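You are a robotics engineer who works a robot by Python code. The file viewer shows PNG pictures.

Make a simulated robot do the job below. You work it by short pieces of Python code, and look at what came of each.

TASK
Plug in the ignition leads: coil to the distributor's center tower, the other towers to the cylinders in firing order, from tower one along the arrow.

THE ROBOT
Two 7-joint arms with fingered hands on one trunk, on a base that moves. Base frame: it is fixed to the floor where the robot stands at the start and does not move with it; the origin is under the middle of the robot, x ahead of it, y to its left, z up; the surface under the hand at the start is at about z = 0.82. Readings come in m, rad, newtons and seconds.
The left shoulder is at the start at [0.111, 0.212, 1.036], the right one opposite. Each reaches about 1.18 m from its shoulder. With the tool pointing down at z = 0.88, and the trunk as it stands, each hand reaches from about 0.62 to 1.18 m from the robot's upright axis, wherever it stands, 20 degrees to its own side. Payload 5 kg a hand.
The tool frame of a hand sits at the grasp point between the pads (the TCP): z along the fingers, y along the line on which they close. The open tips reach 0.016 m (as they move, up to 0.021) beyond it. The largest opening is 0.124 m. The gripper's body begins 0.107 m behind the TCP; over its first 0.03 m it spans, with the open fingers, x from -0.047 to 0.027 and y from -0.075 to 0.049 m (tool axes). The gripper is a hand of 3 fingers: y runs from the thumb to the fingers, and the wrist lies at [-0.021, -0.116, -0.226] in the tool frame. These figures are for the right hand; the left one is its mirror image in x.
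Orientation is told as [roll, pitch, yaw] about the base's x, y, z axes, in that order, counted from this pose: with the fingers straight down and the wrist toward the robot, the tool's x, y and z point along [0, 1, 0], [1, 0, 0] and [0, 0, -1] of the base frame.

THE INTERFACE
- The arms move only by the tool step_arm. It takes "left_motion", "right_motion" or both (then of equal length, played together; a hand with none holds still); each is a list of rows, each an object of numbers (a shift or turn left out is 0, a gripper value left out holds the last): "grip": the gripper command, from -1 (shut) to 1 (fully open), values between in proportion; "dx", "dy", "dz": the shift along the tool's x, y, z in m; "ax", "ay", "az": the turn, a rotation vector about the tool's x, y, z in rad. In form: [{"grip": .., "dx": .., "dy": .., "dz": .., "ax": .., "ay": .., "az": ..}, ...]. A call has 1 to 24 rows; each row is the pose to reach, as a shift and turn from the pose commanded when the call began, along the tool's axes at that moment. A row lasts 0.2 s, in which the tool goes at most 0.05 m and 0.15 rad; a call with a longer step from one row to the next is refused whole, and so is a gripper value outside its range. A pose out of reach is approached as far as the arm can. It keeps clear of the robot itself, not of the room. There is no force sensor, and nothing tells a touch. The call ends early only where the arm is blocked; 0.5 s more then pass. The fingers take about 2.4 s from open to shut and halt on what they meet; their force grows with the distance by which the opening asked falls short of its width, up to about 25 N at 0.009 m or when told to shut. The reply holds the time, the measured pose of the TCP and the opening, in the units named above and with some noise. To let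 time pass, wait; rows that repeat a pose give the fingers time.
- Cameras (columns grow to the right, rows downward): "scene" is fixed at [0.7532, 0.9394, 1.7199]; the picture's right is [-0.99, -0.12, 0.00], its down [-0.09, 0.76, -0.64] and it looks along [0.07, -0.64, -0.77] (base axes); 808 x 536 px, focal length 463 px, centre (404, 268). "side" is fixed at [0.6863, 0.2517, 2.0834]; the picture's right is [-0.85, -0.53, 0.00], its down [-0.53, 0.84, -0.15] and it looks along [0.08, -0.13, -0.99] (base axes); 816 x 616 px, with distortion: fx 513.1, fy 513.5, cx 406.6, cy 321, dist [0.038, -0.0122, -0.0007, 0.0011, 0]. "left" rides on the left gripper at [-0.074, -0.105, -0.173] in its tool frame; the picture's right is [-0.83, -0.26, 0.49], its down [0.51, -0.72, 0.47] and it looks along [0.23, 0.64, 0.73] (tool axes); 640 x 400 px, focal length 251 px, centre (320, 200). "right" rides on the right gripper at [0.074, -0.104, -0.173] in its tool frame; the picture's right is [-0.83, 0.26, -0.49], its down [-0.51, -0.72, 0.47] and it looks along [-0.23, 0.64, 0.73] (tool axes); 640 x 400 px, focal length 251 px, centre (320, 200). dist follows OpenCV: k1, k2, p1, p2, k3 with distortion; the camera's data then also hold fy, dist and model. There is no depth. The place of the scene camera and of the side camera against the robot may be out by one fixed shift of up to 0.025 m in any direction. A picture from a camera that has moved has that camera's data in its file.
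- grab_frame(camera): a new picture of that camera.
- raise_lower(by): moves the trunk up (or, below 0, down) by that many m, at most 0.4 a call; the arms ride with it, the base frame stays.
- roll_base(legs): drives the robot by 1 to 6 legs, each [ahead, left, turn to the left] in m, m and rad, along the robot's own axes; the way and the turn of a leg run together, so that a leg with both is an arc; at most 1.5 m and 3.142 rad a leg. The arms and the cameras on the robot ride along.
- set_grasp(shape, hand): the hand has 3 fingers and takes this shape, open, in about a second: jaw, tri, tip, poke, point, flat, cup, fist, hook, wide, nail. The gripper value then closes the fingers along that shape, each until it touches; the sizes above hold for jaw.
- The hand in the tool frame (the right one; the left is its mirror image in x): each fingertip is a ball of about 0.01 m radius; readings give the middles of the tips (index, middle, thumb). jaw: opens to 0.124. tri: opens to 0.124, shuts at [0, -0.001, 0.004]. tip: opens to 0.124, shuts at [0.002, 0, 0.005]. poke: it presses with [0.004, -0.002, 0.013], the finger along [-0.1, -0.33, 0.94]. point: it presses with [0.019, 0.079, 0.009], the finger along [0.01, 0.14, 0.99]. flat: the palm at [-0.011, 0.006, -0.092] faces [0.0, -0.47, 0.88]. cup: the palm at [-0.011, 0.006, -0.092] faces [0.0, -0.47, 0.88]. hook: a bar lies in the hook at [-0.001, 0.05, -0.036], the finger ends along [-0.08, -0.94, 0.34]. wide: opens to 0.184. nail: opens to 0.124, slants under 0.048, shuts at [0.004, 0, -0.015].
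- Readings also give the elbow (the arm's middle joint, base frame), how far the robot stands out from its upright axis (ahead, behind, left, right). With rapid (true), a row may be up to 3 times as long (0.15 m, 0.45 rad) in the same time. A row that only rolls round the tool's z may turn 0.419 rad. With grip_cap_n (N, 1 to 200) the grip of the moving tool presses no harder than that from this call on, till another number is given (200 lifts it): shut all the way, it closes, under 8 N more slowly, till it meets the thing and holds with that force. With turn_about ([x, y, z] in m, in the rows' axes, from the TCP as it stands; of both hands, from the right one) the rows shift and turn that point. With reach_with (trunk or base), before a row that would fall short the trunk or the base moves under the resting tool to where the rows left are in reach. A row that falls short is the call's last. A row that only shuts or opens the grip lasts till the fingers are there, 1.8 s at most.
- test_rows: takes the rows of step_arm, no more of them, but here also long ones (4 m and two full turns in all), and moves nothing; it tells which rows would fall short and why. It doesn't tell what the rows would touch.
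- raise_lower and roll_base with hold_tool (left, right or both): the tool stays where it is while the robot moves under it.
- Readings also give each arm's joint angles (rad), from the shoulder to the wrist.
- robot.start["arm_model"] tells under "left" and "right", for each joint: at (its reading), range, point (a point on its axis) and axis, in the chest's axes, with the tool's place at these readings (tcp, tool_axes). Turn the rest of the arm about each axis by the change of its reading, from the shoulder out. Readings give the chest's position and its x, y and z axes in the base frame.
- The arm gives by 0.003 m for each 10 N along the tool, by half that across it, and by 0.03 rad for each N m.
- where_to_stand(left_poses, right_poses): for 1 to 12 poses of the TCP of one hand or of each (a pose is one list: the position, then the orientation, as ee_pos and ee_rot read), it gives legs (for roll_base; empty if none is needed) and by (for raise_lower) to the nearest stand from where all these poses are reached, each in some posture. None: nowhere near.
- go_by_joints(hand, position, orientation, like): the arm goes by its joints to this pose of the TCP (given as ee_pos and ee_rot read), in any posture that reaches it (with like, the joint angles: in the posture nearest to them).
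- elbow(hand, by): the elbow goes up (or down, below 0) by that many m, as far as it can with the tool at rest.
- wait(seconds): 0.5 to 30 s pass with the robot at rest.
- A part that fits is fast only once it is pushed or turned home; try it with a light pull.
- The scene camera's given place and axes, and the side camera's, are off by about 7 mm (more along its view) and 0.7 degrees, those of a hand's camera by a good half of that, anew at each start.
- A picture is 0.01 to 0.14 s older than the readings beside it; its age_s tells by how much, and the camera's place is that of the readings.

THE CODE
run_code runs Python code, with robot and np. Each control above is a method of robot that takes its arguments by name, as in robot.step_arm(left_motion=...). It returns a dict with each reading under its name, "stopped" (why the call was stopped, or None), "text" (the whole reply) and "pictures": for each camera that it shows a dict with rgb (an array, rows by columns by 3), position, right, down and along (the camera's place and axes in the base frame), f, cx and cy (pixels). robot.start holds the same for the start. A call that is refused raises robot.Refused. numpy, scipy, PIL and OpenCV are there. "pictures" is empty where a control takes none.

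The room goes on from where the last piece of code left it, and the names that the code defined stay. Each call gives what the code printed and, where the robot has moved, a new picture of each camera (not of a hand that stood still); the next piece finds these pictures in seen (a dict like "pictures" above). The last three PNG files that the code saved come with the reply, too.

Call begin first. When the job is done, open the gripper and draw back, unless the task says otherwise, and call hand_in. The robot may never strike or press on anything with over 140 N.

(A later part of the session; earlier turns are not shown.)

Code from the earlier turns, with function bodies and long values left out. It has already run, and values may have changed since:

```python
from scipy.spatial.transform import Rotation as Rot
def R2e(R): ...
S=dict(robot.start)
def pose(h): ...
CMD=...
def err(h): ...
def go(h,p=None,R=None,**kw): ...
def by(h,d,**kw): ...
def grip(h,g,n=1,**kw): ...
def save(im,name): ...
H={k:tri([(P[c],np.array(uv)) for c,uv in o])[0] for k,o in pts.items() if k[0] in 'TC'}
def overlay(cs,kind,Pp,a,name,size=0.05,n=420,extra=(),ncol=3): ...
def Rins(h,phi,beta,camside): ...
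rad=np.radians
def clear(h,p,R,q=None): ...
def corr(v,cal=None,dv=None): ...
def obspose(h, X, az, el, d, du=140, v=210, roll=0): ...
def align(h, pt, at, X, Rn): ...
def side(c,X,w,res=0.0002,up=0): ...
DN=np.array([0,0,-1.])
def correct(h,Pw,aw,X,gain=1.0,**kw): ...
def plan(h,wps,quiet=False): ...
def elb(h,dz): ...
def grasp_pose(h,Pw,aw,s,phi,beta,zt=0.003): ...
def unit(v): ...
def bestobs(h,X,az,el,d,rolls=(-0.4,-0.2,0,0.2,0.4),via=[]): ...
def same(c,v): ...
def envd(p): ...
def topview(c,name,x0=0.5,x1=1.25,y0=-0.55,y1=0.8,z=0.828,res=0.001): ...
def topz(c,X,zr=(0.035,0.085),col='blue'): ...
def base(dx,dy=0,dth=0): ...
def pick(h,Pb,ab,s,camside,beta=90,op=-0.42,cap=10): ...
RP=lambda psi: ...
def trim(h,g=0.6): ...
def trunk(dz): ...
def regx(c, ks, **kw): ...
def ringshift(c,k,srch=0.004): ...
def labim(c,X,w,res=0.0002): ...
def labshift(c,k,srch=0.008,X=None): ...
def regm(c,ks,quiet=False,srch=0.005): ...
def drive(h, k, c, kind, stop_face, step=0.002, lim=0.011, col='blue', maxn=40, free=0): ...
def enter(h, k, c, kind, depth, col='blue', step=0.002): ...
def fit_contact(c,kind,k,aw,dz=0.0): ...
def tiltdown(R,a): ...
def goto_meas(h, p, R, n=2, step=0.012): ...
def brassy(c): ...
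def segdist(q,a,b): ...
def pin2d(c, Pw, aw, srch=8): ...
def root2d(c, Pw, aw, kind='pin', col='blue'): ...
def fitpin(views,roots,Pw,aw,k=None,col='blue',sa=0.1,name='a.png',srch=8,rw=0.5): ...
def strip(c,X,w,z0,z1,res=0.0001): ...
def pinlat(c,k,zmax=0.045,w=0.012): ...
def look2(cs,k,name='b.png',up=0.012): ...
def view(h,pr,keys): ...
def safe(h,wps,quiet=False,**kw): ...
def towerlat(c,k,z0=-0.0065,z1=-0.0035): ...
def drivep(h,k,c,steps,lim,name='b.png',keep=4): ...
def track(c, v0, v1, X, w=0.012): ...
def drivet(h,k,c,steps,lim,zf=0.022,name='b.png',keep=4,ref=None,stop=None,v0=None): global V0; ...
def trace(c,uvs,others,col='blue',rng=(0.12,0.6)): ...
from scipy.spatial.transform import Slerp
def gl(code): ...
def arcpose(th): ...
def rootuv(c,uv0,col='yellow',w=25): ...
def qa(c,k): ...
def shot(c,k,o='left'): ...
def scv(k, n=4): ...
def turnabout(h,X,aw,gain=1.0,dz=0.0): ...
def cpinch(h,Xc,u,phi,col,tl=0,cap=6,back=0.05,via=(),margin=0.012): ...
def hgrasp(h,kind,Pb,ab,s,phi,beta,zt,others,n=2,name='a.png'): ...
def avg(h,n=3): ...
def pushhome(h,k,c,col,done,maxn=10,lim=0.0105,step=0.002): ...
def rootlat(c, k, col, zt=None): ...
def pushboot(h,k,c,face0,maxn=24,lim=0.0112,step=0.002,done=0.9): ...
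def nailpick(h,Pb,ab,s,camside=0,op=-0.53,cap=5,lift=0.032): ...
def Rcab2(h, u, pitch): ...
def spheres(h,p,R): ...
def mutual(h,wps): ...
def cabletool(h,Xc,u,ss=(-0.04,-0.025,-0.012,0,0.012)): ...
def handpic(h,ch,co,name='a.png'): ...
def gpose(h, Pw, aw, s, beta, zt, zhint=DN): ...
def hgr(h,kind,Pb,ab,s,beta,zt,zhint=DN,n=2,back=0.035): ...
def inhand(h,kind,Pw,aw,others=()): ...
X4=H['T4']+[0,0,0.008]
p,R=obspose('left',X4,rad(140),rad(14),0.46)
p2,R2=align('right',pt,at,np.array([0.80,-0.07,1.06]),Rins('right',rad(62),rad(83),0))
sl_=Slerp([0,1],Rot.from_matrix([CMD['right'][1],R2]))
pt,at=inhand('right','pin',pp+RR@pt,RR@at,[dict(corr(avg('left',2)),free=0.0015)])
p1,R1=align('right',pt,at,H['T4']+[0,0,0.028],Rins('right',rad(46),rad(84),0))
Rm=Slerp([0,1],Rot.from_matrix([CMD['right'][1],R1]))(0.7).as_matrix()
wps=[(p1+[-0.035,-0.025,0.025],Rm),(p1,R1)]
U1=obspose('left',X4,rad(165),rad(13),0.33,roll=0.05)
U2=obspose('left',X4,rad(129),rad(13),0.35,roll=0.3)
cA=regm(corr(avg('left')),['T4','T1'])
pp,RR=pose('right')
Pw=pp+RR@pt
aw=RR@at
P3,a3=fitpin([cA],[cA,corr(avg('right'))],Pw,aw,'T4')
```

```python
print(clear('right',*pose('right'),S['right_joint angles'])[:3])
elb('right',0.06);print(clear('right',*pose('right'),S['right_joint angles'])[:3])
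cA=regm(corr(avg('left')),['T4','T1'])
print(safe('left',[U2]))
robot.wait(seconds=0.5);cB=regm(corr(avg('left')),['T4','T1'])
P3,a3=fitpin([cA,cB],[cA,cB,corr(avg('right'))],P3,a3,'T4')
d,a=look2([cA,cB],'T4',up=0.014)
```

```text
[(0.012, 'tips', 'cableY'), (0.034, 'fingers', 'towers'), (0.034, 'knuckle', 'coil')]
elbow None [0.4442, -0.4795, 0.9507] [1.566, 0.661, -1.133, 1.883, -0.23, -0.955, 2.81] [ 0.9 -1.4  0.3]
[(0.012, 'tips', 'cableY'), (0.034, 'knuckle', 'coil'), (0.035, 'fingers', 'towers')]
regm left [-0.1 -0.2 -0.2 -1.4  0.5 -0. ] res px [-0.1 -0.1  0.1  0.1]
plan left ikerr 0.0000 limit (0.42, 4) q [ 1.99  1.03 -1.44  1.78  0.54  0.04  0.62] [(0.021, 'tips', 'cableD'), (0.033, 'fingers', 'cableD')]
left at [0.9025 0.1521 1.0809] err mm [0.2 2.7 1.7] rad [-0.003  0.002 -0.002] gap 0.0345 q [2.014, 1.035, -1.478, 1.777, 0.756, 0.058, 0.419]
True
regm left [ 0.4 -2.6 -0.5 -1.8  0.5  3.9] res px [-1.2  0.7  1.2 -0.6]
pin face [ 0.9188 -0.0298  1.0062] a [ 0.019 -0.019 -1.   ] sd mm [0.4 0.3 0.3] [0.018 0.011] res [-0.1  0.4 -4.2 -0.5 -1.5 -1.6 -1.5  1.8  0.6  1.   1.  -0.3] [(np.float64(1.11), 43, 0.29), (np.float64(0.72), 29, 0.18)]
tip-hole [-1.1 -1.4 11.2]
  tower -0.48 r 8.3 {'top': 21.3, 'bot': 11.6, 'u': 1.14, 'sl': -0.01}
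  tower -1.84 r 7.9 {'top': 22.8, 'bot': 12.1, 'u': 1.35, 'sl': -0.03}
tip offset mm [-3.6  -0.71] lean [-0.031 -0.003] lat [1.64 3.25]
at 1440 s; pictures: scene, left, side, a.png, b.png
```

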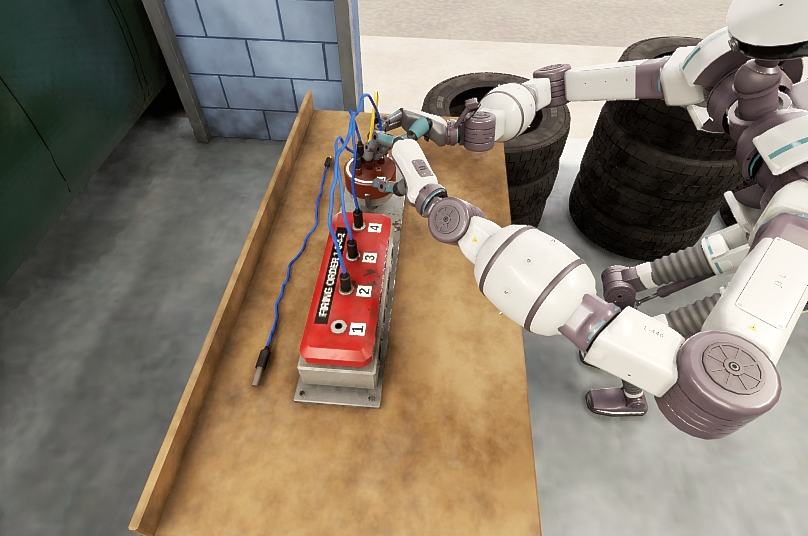

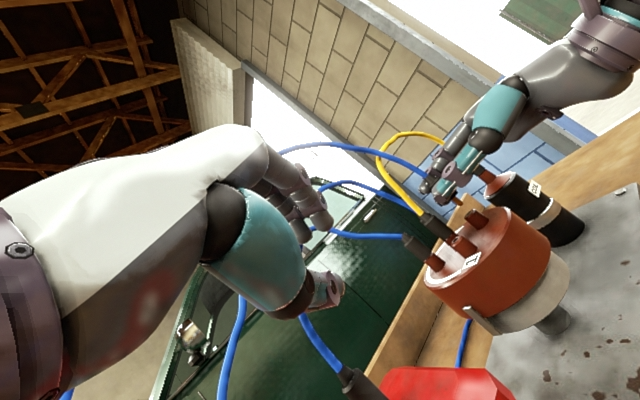

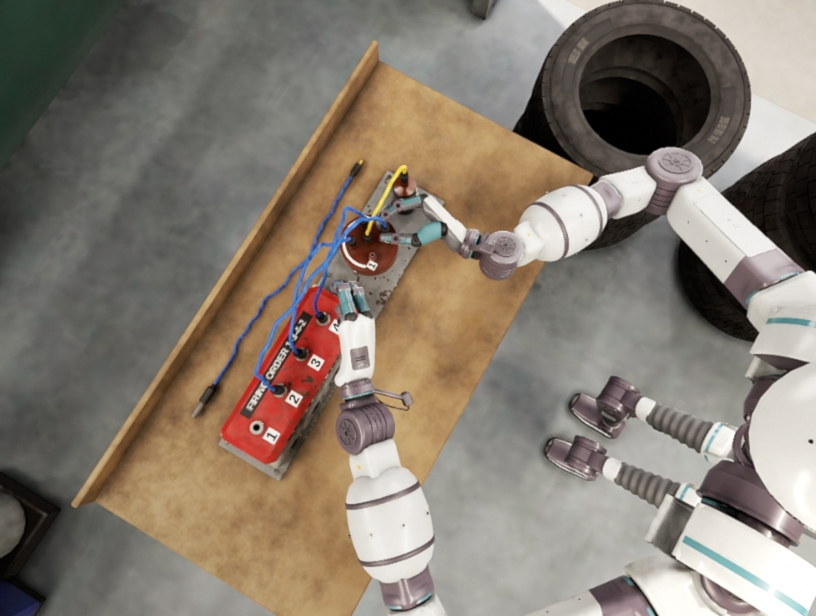

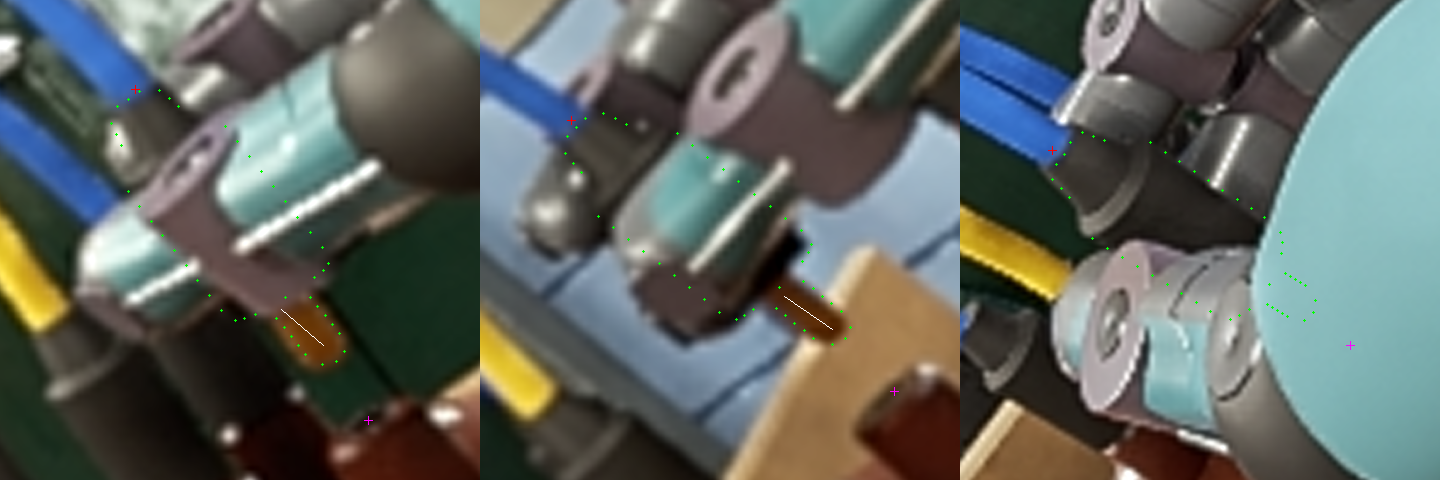

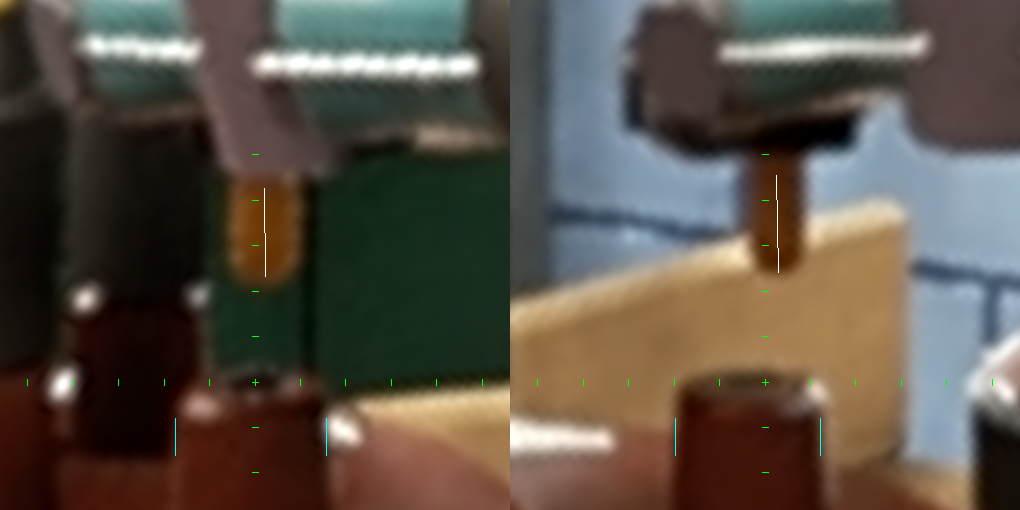

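```python
def lean(cs,k,col='blue'):
    A=[];b=[]
    for c in cs:
        o=pinlat(c,k);t=topz(c,H[k],((o['bot']+46)/1000,(o['bot']+60)/1000),col);u=rootlat(c,k,col,zt=t)[1]
        A.append(o['n'][:2]);b.append((o['u']-u)/(t+2.7-o['zm']));print('  root z %.1f u %.1f pin u %.1f slope %.3f'%(t,u,o['u'],b[-1]))
    a=np.linalg.lstsq(np.array(A),np.array(b),rcond=None)[0];print('lean',np.round(a,3));return a
a=lean([cA,cB],'T4')
aw=unit([a[0]*0.5,a[1]*0.5,-1]);Pw=H['T4']+np.array([-0.0036,-0.0004,0.0115])-aw*0.015
Pw,aw=correct('right',Pw,aw,H['T4']+[0,0,0.026],gain=1.0,quiet=True)
by('right',[0,0,-0.007],step=0.004);Pw=H['T4']+[0,0,0.019]
robot.wait(seconds=0.5);cB=same(cB,avg('left'))
print(safe('left',[U1]))
robot.wait(seconds=0.5);cA=regm(corr(avg('left')),['T4','T1'])
d,a=look2([cA,cB],'T4',up=0.012);a=lean([cA,cB],'T4')
```

```text
root z 65.9 u 1.8 pin u 1.1 slope -0.012
  root z 66.3 u 1.3 pin u 1.4 slope 0.002
lean [-0.017  0.017]
right at [ 0.9241 -0.0303  1.0164] err mm [ 1.2 -2.8  0.9] rad [ 0.003 -0.003 -0.003] gap 0.0108 q [1.497, 0.634, -1.056, 1.864, -0.248, -0.922, 2.742]
plan left ikerr 0.0000 limit (0.29, 4) q [ 1.29  0.67 -0.71  2.22 -0.14 -1.13  0.89] [(0.034, 'tips', 'cableD'), (0.042, 'fingers', 'cableD')]
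left at [0.8166 0.1119 1.053 ] err mm [-0.3  0.3  3.6] rad [-0.001 -0.004  0.002] gap 0.0345 q [1.237, 0.616, -0.628, 2.225, -0.129, -1.124, 0.792]
True
regm left [-2.8 -0.7  0.7 -0.8 -0.2 -3.6] res px [ 0.4 -0.3 -0.4  0.3]
  tower 0.11 r 8.7 {'top': 14.9, 'bot': 6.1, 'u': 1.78, 'sl': 0.09}
  tower -1.86 r 8.0 {'top': 16.4, 'bot': 6.5, 'u': -1.67, 'sl': 0.09}
tip offset mm [ 1.6  -2.02] lean [0.065 0.071] lat [1.53 0.02]
  root z 60.1 u 2.1 pin u 1.8 slope -0.006
  root z 59.6 u -1.1 pin u -1.7 slope -0.011
lean [0.011 0.004]
at 1446 s; pictures: scene, right, left, side, b.png
```

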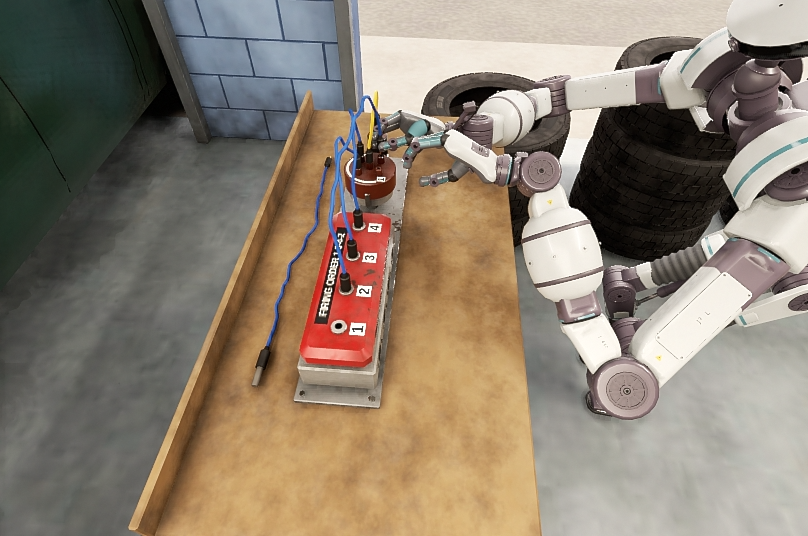

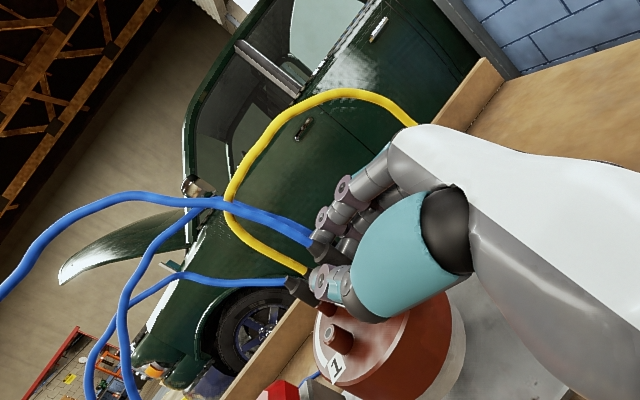

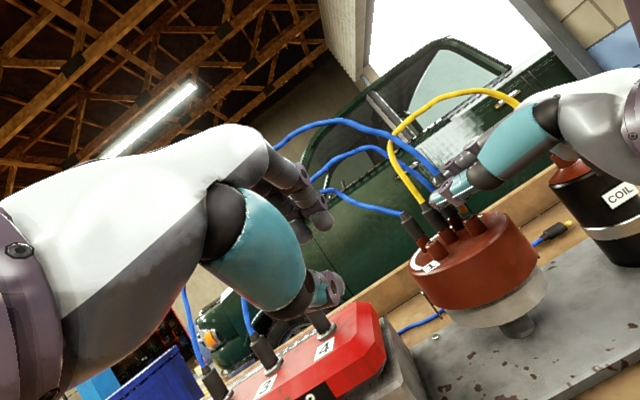

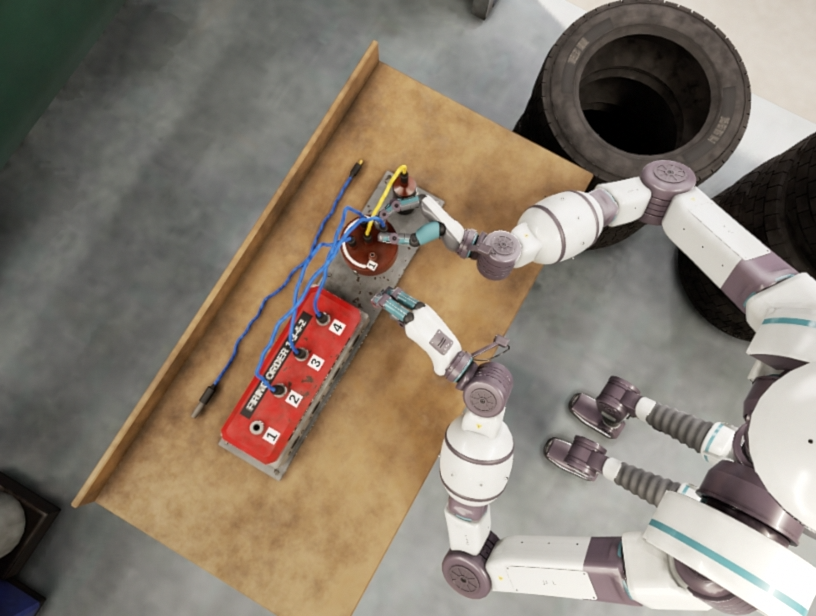

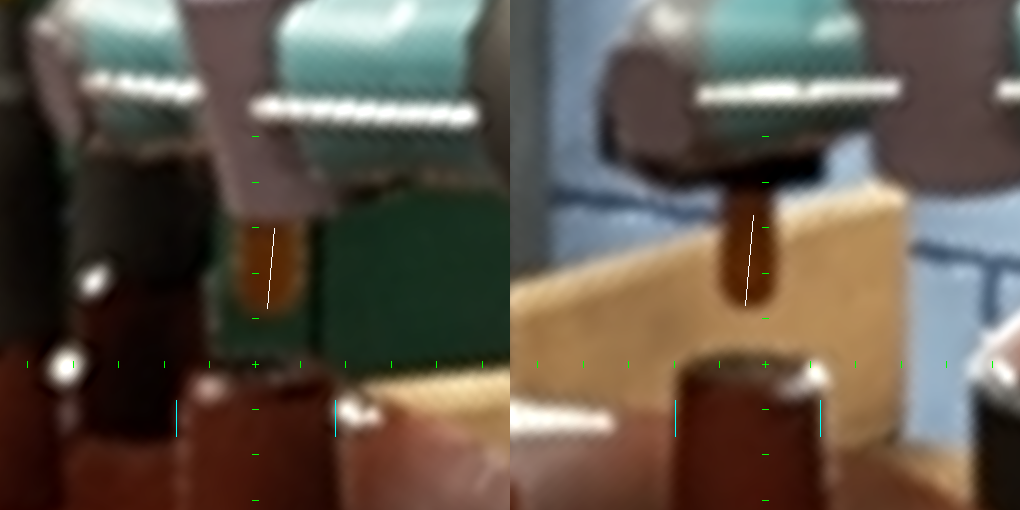

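```python
by('right',[-0.0008,0.0009,-0.0035],step=0.004)
robot.wait(seconds=0.5);cA=same(cA,avg('left'))
print(safe('left',[U2]))
robot.wait(seconds=0.5);cB=regm(corr(avg('left')),['T4'])
d,a=look2([cA,cB],'T4',up=0.008)
```

```text
right at [ 0.9241 -0.0279  1.0129] err mm [ 2.  -1.3  0.9] rad [ 0.003 -0.003 -0.003] gap 0.0108 q [1.471, 0.621, -1.028, 1.864, -0.253, -0.916, 2.719]
plan left ikerr 0.0000 limit (0.42, 4) q [ 1.99  1.03 -1.44  1.78  0.57  0.04  0.59] [(0.021, 'tips', 'cableD'), (0.033, 'fingers', 'cableD')]
left at [0.9026 0.1523 1.081 ] err mm [0.3 2.9 1.8] rad [-0.004 -0.001  0.002] gap 0.0345 q [2.009, 1.037, -1.471, 1.78, 0.817, 0.056, 0.356]
True
regm left [-0.1  0.  -0.2  0.5  0.4 -0.1] res px [0. 0.]
  tower 0.21 r 8.7 {'top': 10.7, 'bot': 2.5, 'u': 0.67, 'sl': 0.08}
  tower -3.06 r 8.1 {'top': 14.6, 'bot': 2.5, 'u': -3.07, 'sl': 0.07}
tip offset mm [ 0.65 -0.55] lean [0.035 0.069] lat [ 0.35 -0.17]
at 1451 s; pictures: scene, right, left, side, b.png
```

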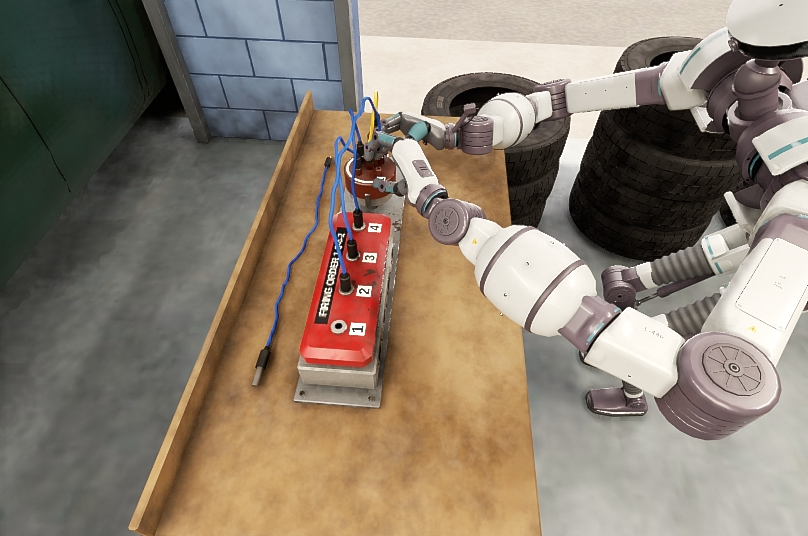

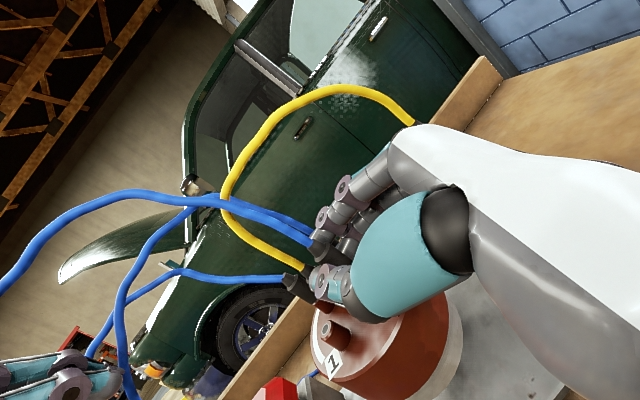

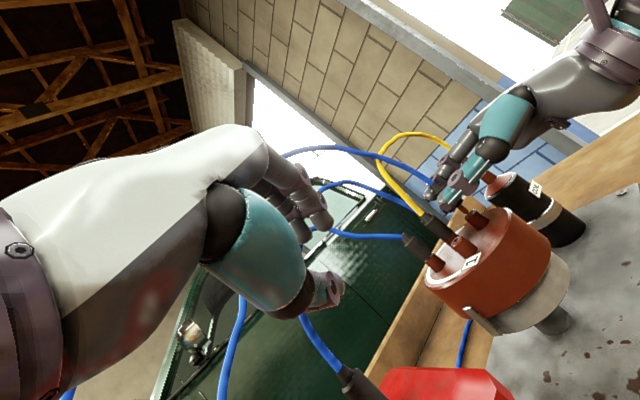

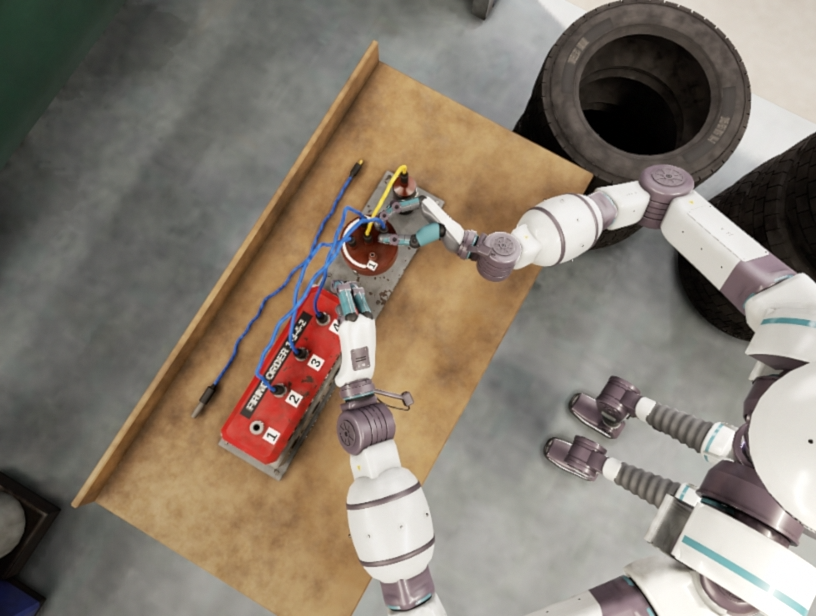

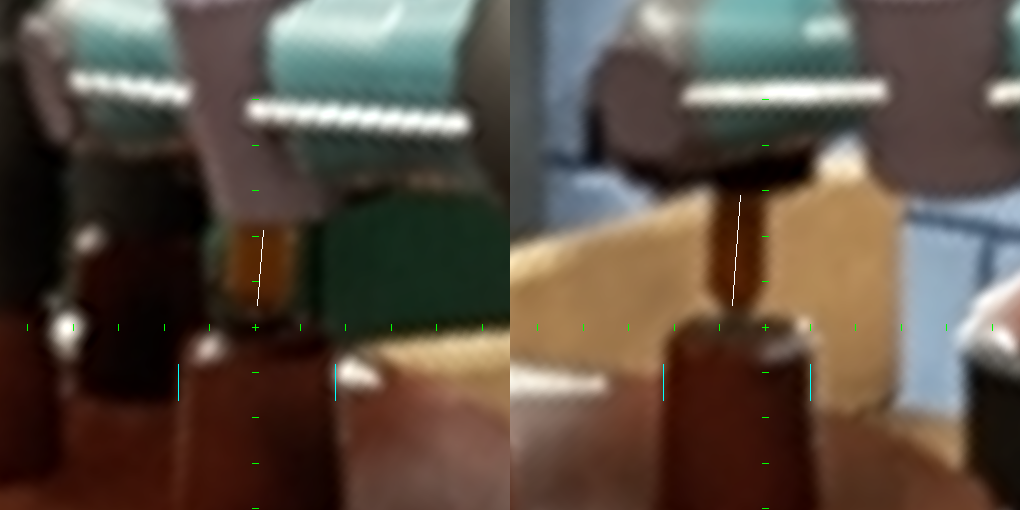

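```python
drivep('right','T4',cB,[0.007,0.003,0.002],0.0045)
print(topz(same(cB,avg('left')),H['T4'],(0.038,0.055)),clear('right',*pose('right'),S['right_joint angles'])[:4])
```

```text
cmd 1.0050 [ 0.9241 -0.0275  1.0071] [ 2.  -0.9  2.1] [ 0.003 -0.003 -0.003] brass top 8.6 u -3.1 gap 0.0108
cmd 1.0020 [ 0.924  -0.0274  1.0072] [ 1.9 -0.8  5.2] [ 0.005 -0.004 -0.003] brass top 8.0 u -3.0 gap 0.0108
49.4 [(0.01, 'tips', 'cableY'), (0.021, 'fingers', 'towers'), (0.023, 'knuckle', 'coil'), (0.03, 'thumb', 'towers')]
at 1453 s; pictures: scene, right, side, b.png
```

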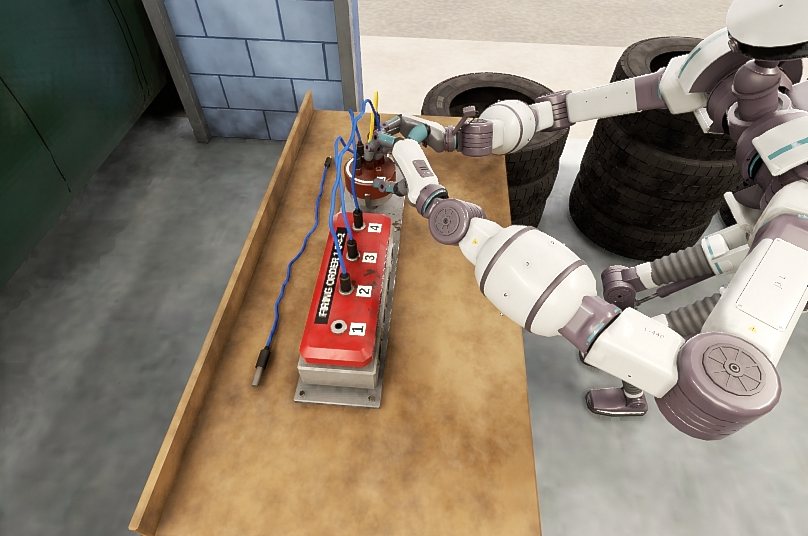

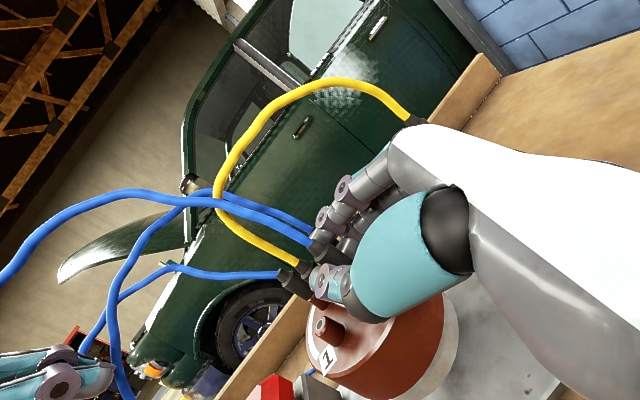

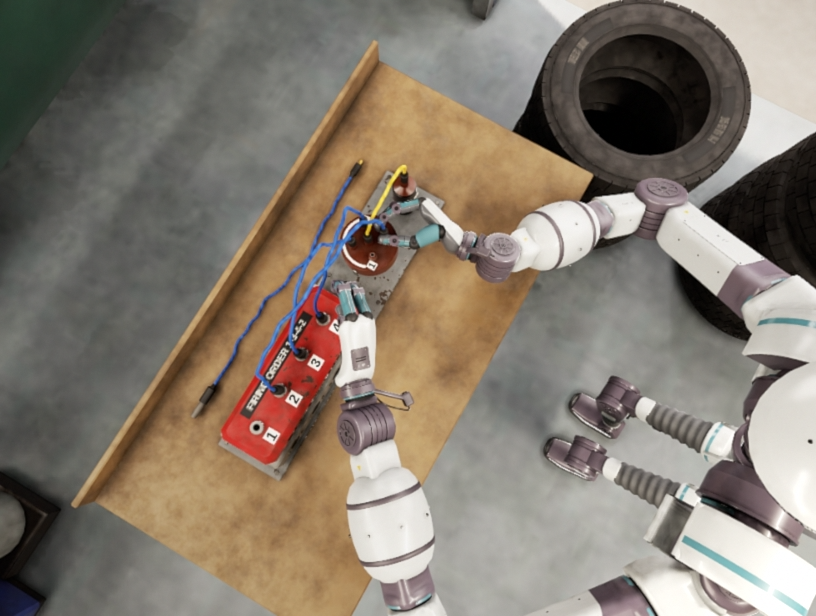

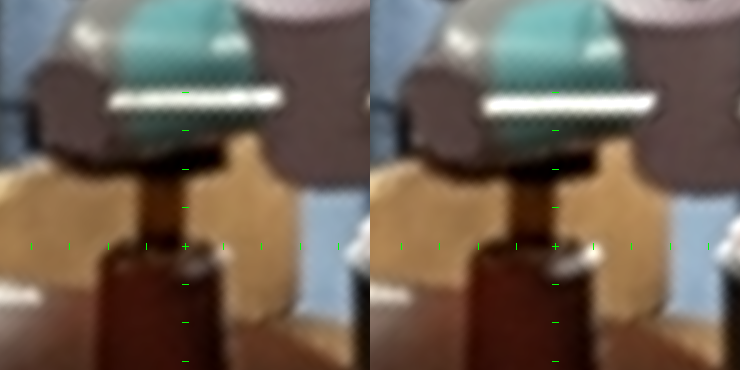

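```python
cB=same(cB,avg('left'));print('B',rootlat(cB,'T4','blue',zt=49.4)[:2],towerlat(cB,'T4'))
print(safe('left',[U1]))
robot.wait(seconds=0.5);cA=regm(corr(avg('left')),['T1']);print('A',rootlat(cA,'T4','blue',zt=49.4)[:2],towerlat(cA,'T4'))
save(np.hstack([side(c,H['T4'],0.04,res=0.00013,up=0.02) for c in(cA,cB)]),'b.png')
```

```text
B (49.4, np.float64(-3.6486627527724105)) (np.float64(-3.215589492405666), np.float64(8.09096907895433))
plan left ikerr 0.0000 limit (0.29, 4) q [ 1.27  0.65 -0.68  2.22 -0.14 -1.13  0.85] [(0.034, 'tips', 'cableD'), (0.042, 'fingers', 'cableD')]
left at [0.815  0.1131 1.0517] err mm [-1.9  1.5  2.3] rad [-0.001  0.002 -0.   ] gap 0.0345 q [1.213, 0.592, -0.597, 2.227, -0.129, -1.124, 0.757]
True
regm left [-0.1 -0.8  0.  -0.5  0.  -1.7] res px [ 0. -0.]
A (49.4, np.float64(-0.7776885575510355)) (np.float64(-0.9575964069122085), np.float64(8.499990151456892))
at 1456 s; pictures: scene, left, side, b.png
```

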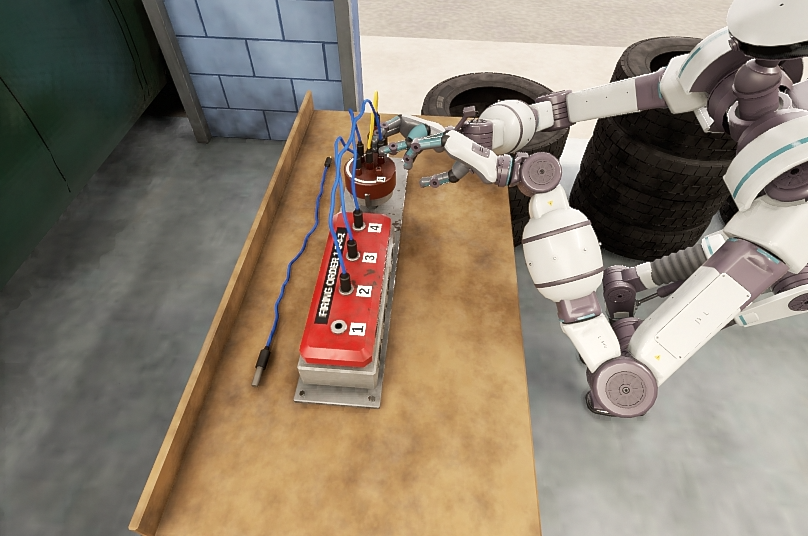

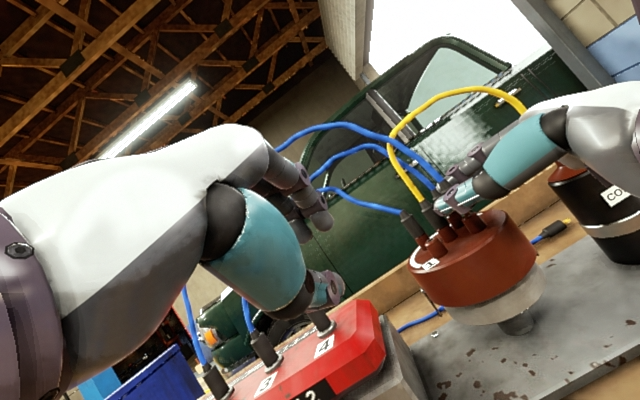

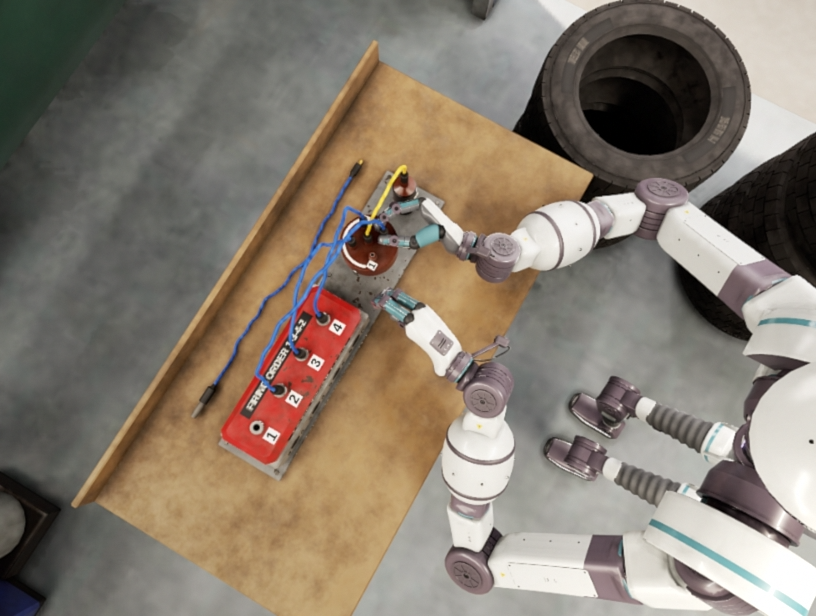

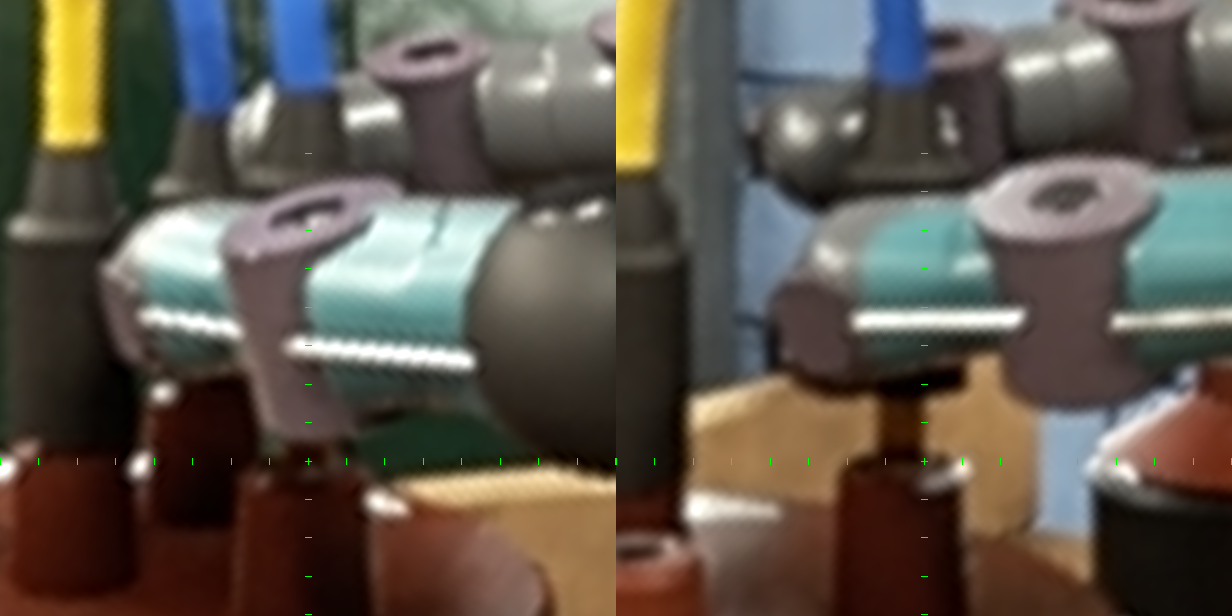

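```python
def pushpin(h,k,c,done,maxn=10,lim=0.0105,step=0.002,col='blue',zr=(0.033,0.056)):
    o='right' if h=='left' else 'left'
    for i in range(maxn):
        by(h,[0,0,-step],quiet=True,settle=3);e=err(h);cc=same(c,avg(o,2));t=topz(cc,H[k],zr,col)
        print('cmd %.4f z %.4f'%(CMD[h][0][2],pose(h)[0][2]),np.round(e[0]*1000,1),np.round(e[1],3),'top %.1f u %.1f'%(t,rootlat(cc,k,col,zt=t)[1]),'gap',S[h+'_finger_gap'],'elb %.3f'%S[h+'_elbow'][2])
        if t<=done or e[0][2]>lim:break
    save(side(cc,H[k],0.04,res=0.00013,up=0.02),'b.png');return t
t=pushpin('right','T4',cA,44.5,maxn=6,lim=0.008,step=0.0015)
print(clear('right',*pose('right'),S['right_joint angles'])[:6])
```

```text
cmd 1.0005 z 1.0043 [ 1.1 -1.3  3.8] [ 0.004 -0.006 -0.002] top 47.0 u -0.3 gap 0.0104 elb 0.887
cmd 0.9990 z 1.0028 [ 0.3 -1.2  3.8] [ 0.004 -0.006 -0.002] top 45.5 u -0.1 gap 0.0104 elb 0.887
cmd 0.9975 z 1.0017 [ 0.  -2.6  4.2] [ 0.004 -0.007 -0.002] top 44.2 u 0.3 gap 0.0104 elb 0.879
[(0.006, 'tips', 'towers'), (0.019, 'fingers', 'towers'), (0.02, 'knuckle', 'coil'), (0.027, 'thumb', 'cap'), (0.033, 'forearm', 'table'), (0.047, 'forearm', 'table')]
at 1459 s; pictures: scene, right, side, b.png
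```

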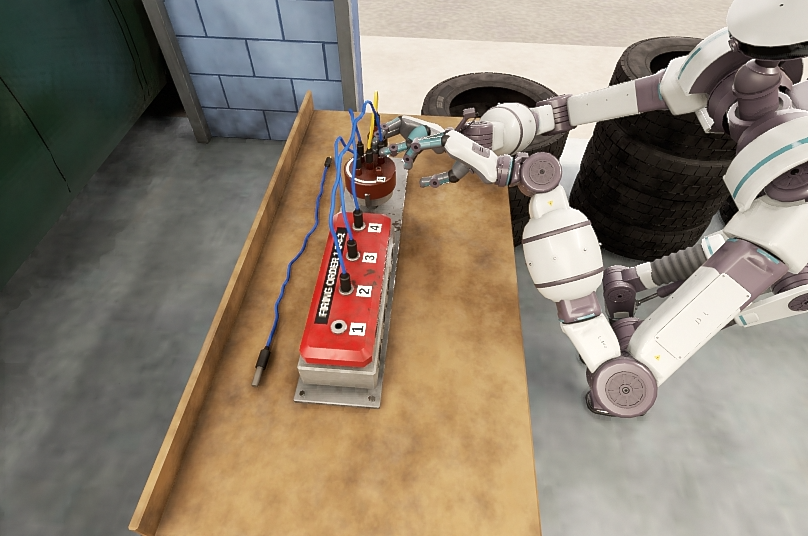

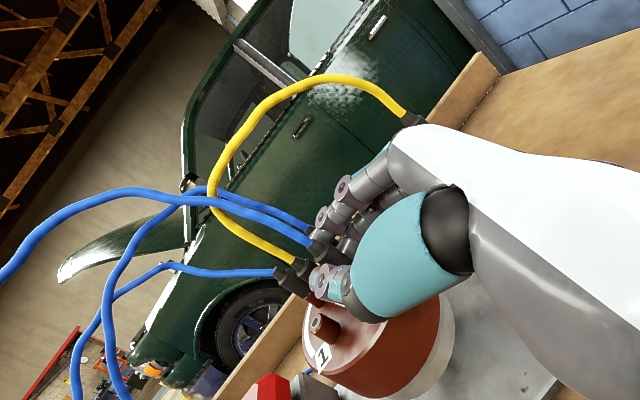

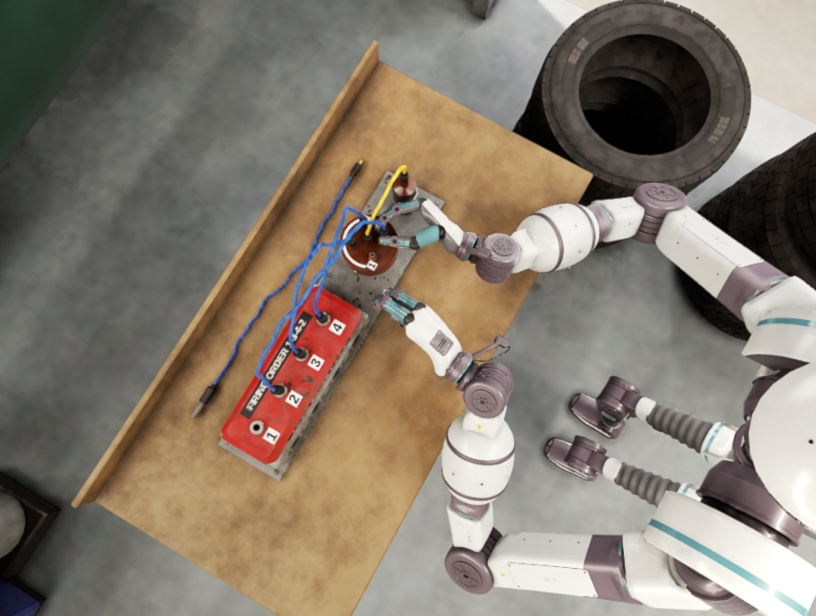

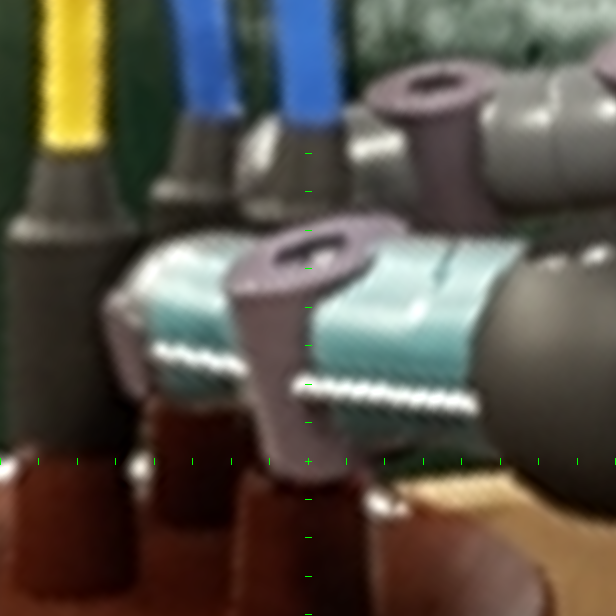

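```python
by('right',[0,0,0.003],step=0.002,quiet=True);print(np.round(err('right')[0]*1000,1))
grip('right',-0.58,2)
cc=same(cA,avg('left'));top=topz(cc,H['T4'],(0.033,0.056));print('top',top,rootlat(cc,'T4','blue',zt=top)[1])
Pw=H['T4']+[0,0,(top-39.0)/1000]
p,R=grasp_pose('right',Pw,DN,0.020,rad(46),rad(81),zt=0.001);print(p,CMD['right'][0],err('right')[0])
go('right',p+[0.001,0,0]-0.7*np.array([0.001,-0.0015,0.001]),R,step=0.003,astep=0.03)
cc=same(cA,avg('left'));cr=corr(avg('right'));pp,RR=pose('right')
overlay([cr,cc],'pin',Pw,DN,'a.png',0.05,n=480,extra=[pp+RR@np.array(t) for t in S['right_fingertips']])
print(RR.T@(Pw-pp),topz(cc,H['T4'],(0.033,0.056)))
```

```text
[ 0.9 -1.9  2.3]
right gap 0.0267 [[0.0126, 0.0222, 0.0054], [-0.0133, 0.0238, 0.0053], [0.0003, -0.0244, 0.0028]] None
top 44.6 -1.703004990756165
[ 0.9194 -0.0294  1.0058] [ 0.9221 -0.0266  1.0005] [ 0.0004 -0.0006  0.002 ]
right at [ 0.9206 -0.0305  1.0078] err mm [ 0.9 -2.2  2.7] rad [ 0.001 -0.004 -0.001] gap 0.0276 q [1.415, 0.585, -0.918, 1.881, -0.119, -0.956, 2.539]
[-0.0218 -0.0016  0.0044] 44.6
at 1463 s; pictures: scene, right, side, a.png
```

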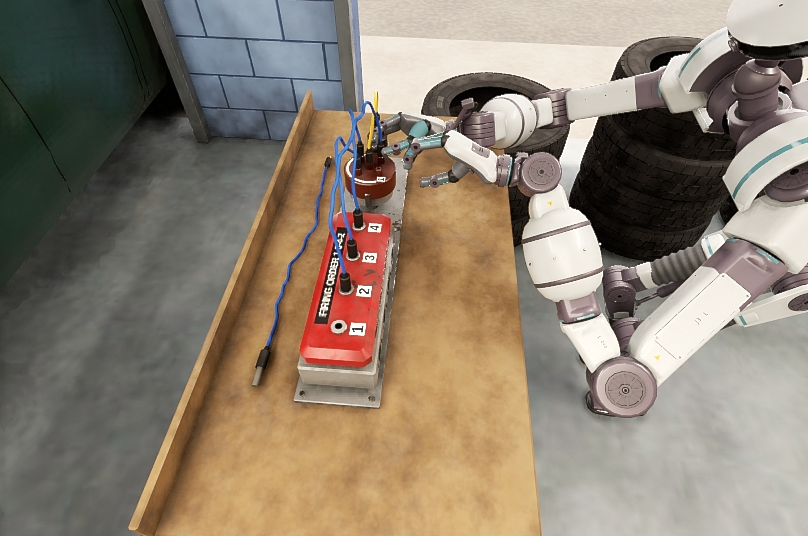

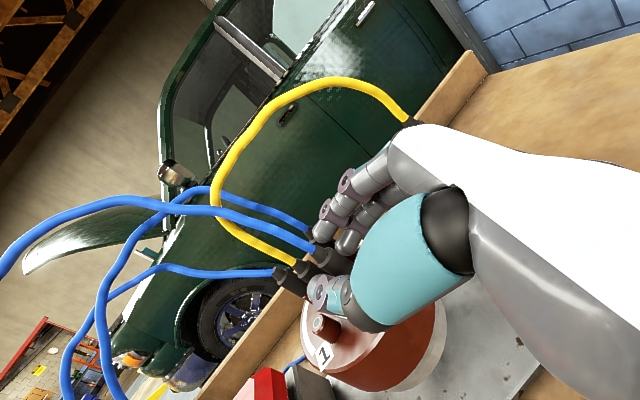

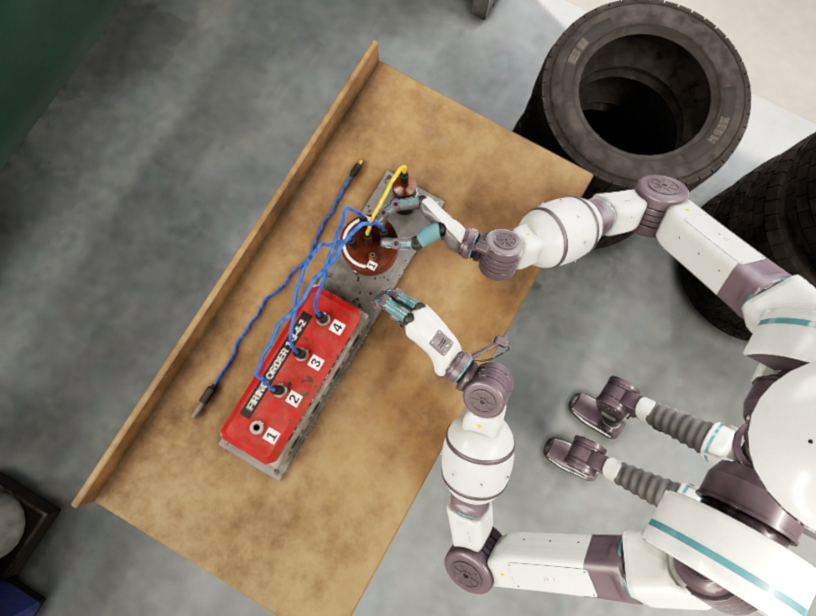

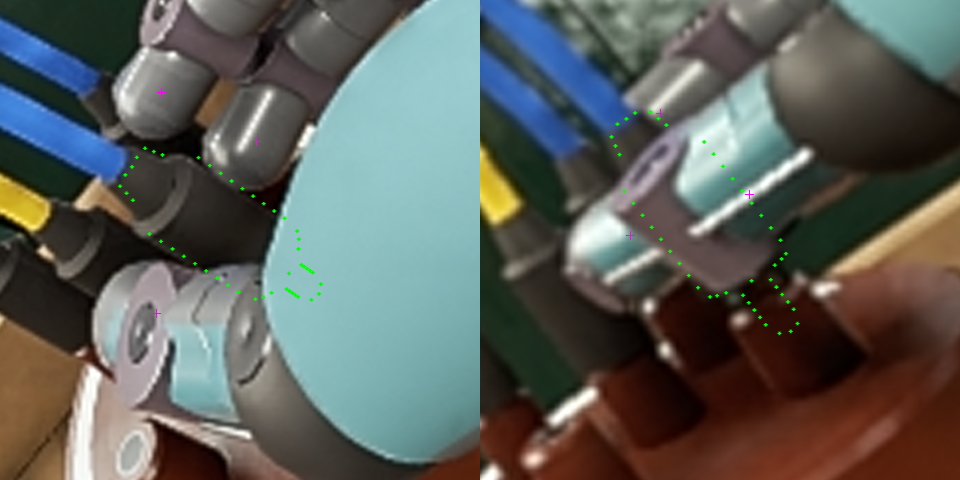

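```python
by('right',[0,0.0005,-0.0018],quiet=True)
grip('right',-1,3,grip_cap_n=22)
cc=same(cA,avg('left'));top=topz(cc,H['T4'],(0.033,0.056));print(np.round(err('right')[0]*1000,1),'top',top,rootlat(cc,'T4','blue',zt=top)[1])
t=pushpin('right','T4',cA,39.8,maxn=7,lim=0.0105,step=0.002)
```

```text
right gap 0.0115 [[0.0129, 0.0149, 0.0045], [-0.0127, 0.0155, 0.0045], [0.0001, -0.0158, 0.0027]] None
[ 1.3 -1.9  1.8] top 45.3 0.1444368503826929
cmd 1.0013 z 1.0049 [ 0.6 -2.1  3.6] [ 0.002 -0.006 -0.001] top 45.0 u 0.7 gap 0.0112 elb 0.890
cmd 0.9993 z 1.0045 [ 0.7 -2.1  5.2] [ 0.003 -0.009 -0.002] top 44.8 u 0.6 gap 0.0112 elb 0.891
cmd 0.9973 z 1.0040 [ 0.7 -2.9  6.7] [ 0.003 -0.009 -0.002] top 44.0 u 0.4 gap 0.0111 elb 0.893
cmd 0.9953 z 1.0022 [ 0.8 -0.3  6.9] [ 0.003 -0.012 -0.001] top 43.3 u 0.1 gap 0.0091 elb 0.888
cmd 0.9933 z 0.9993 [ 1.5 -1.6  6. ] [ 0.003 -0.01  -0.001] top 39.5 u -0.9 gap 0.009 elb 0.889
at 1470 s; pictures: scene, right, side, b.png
```

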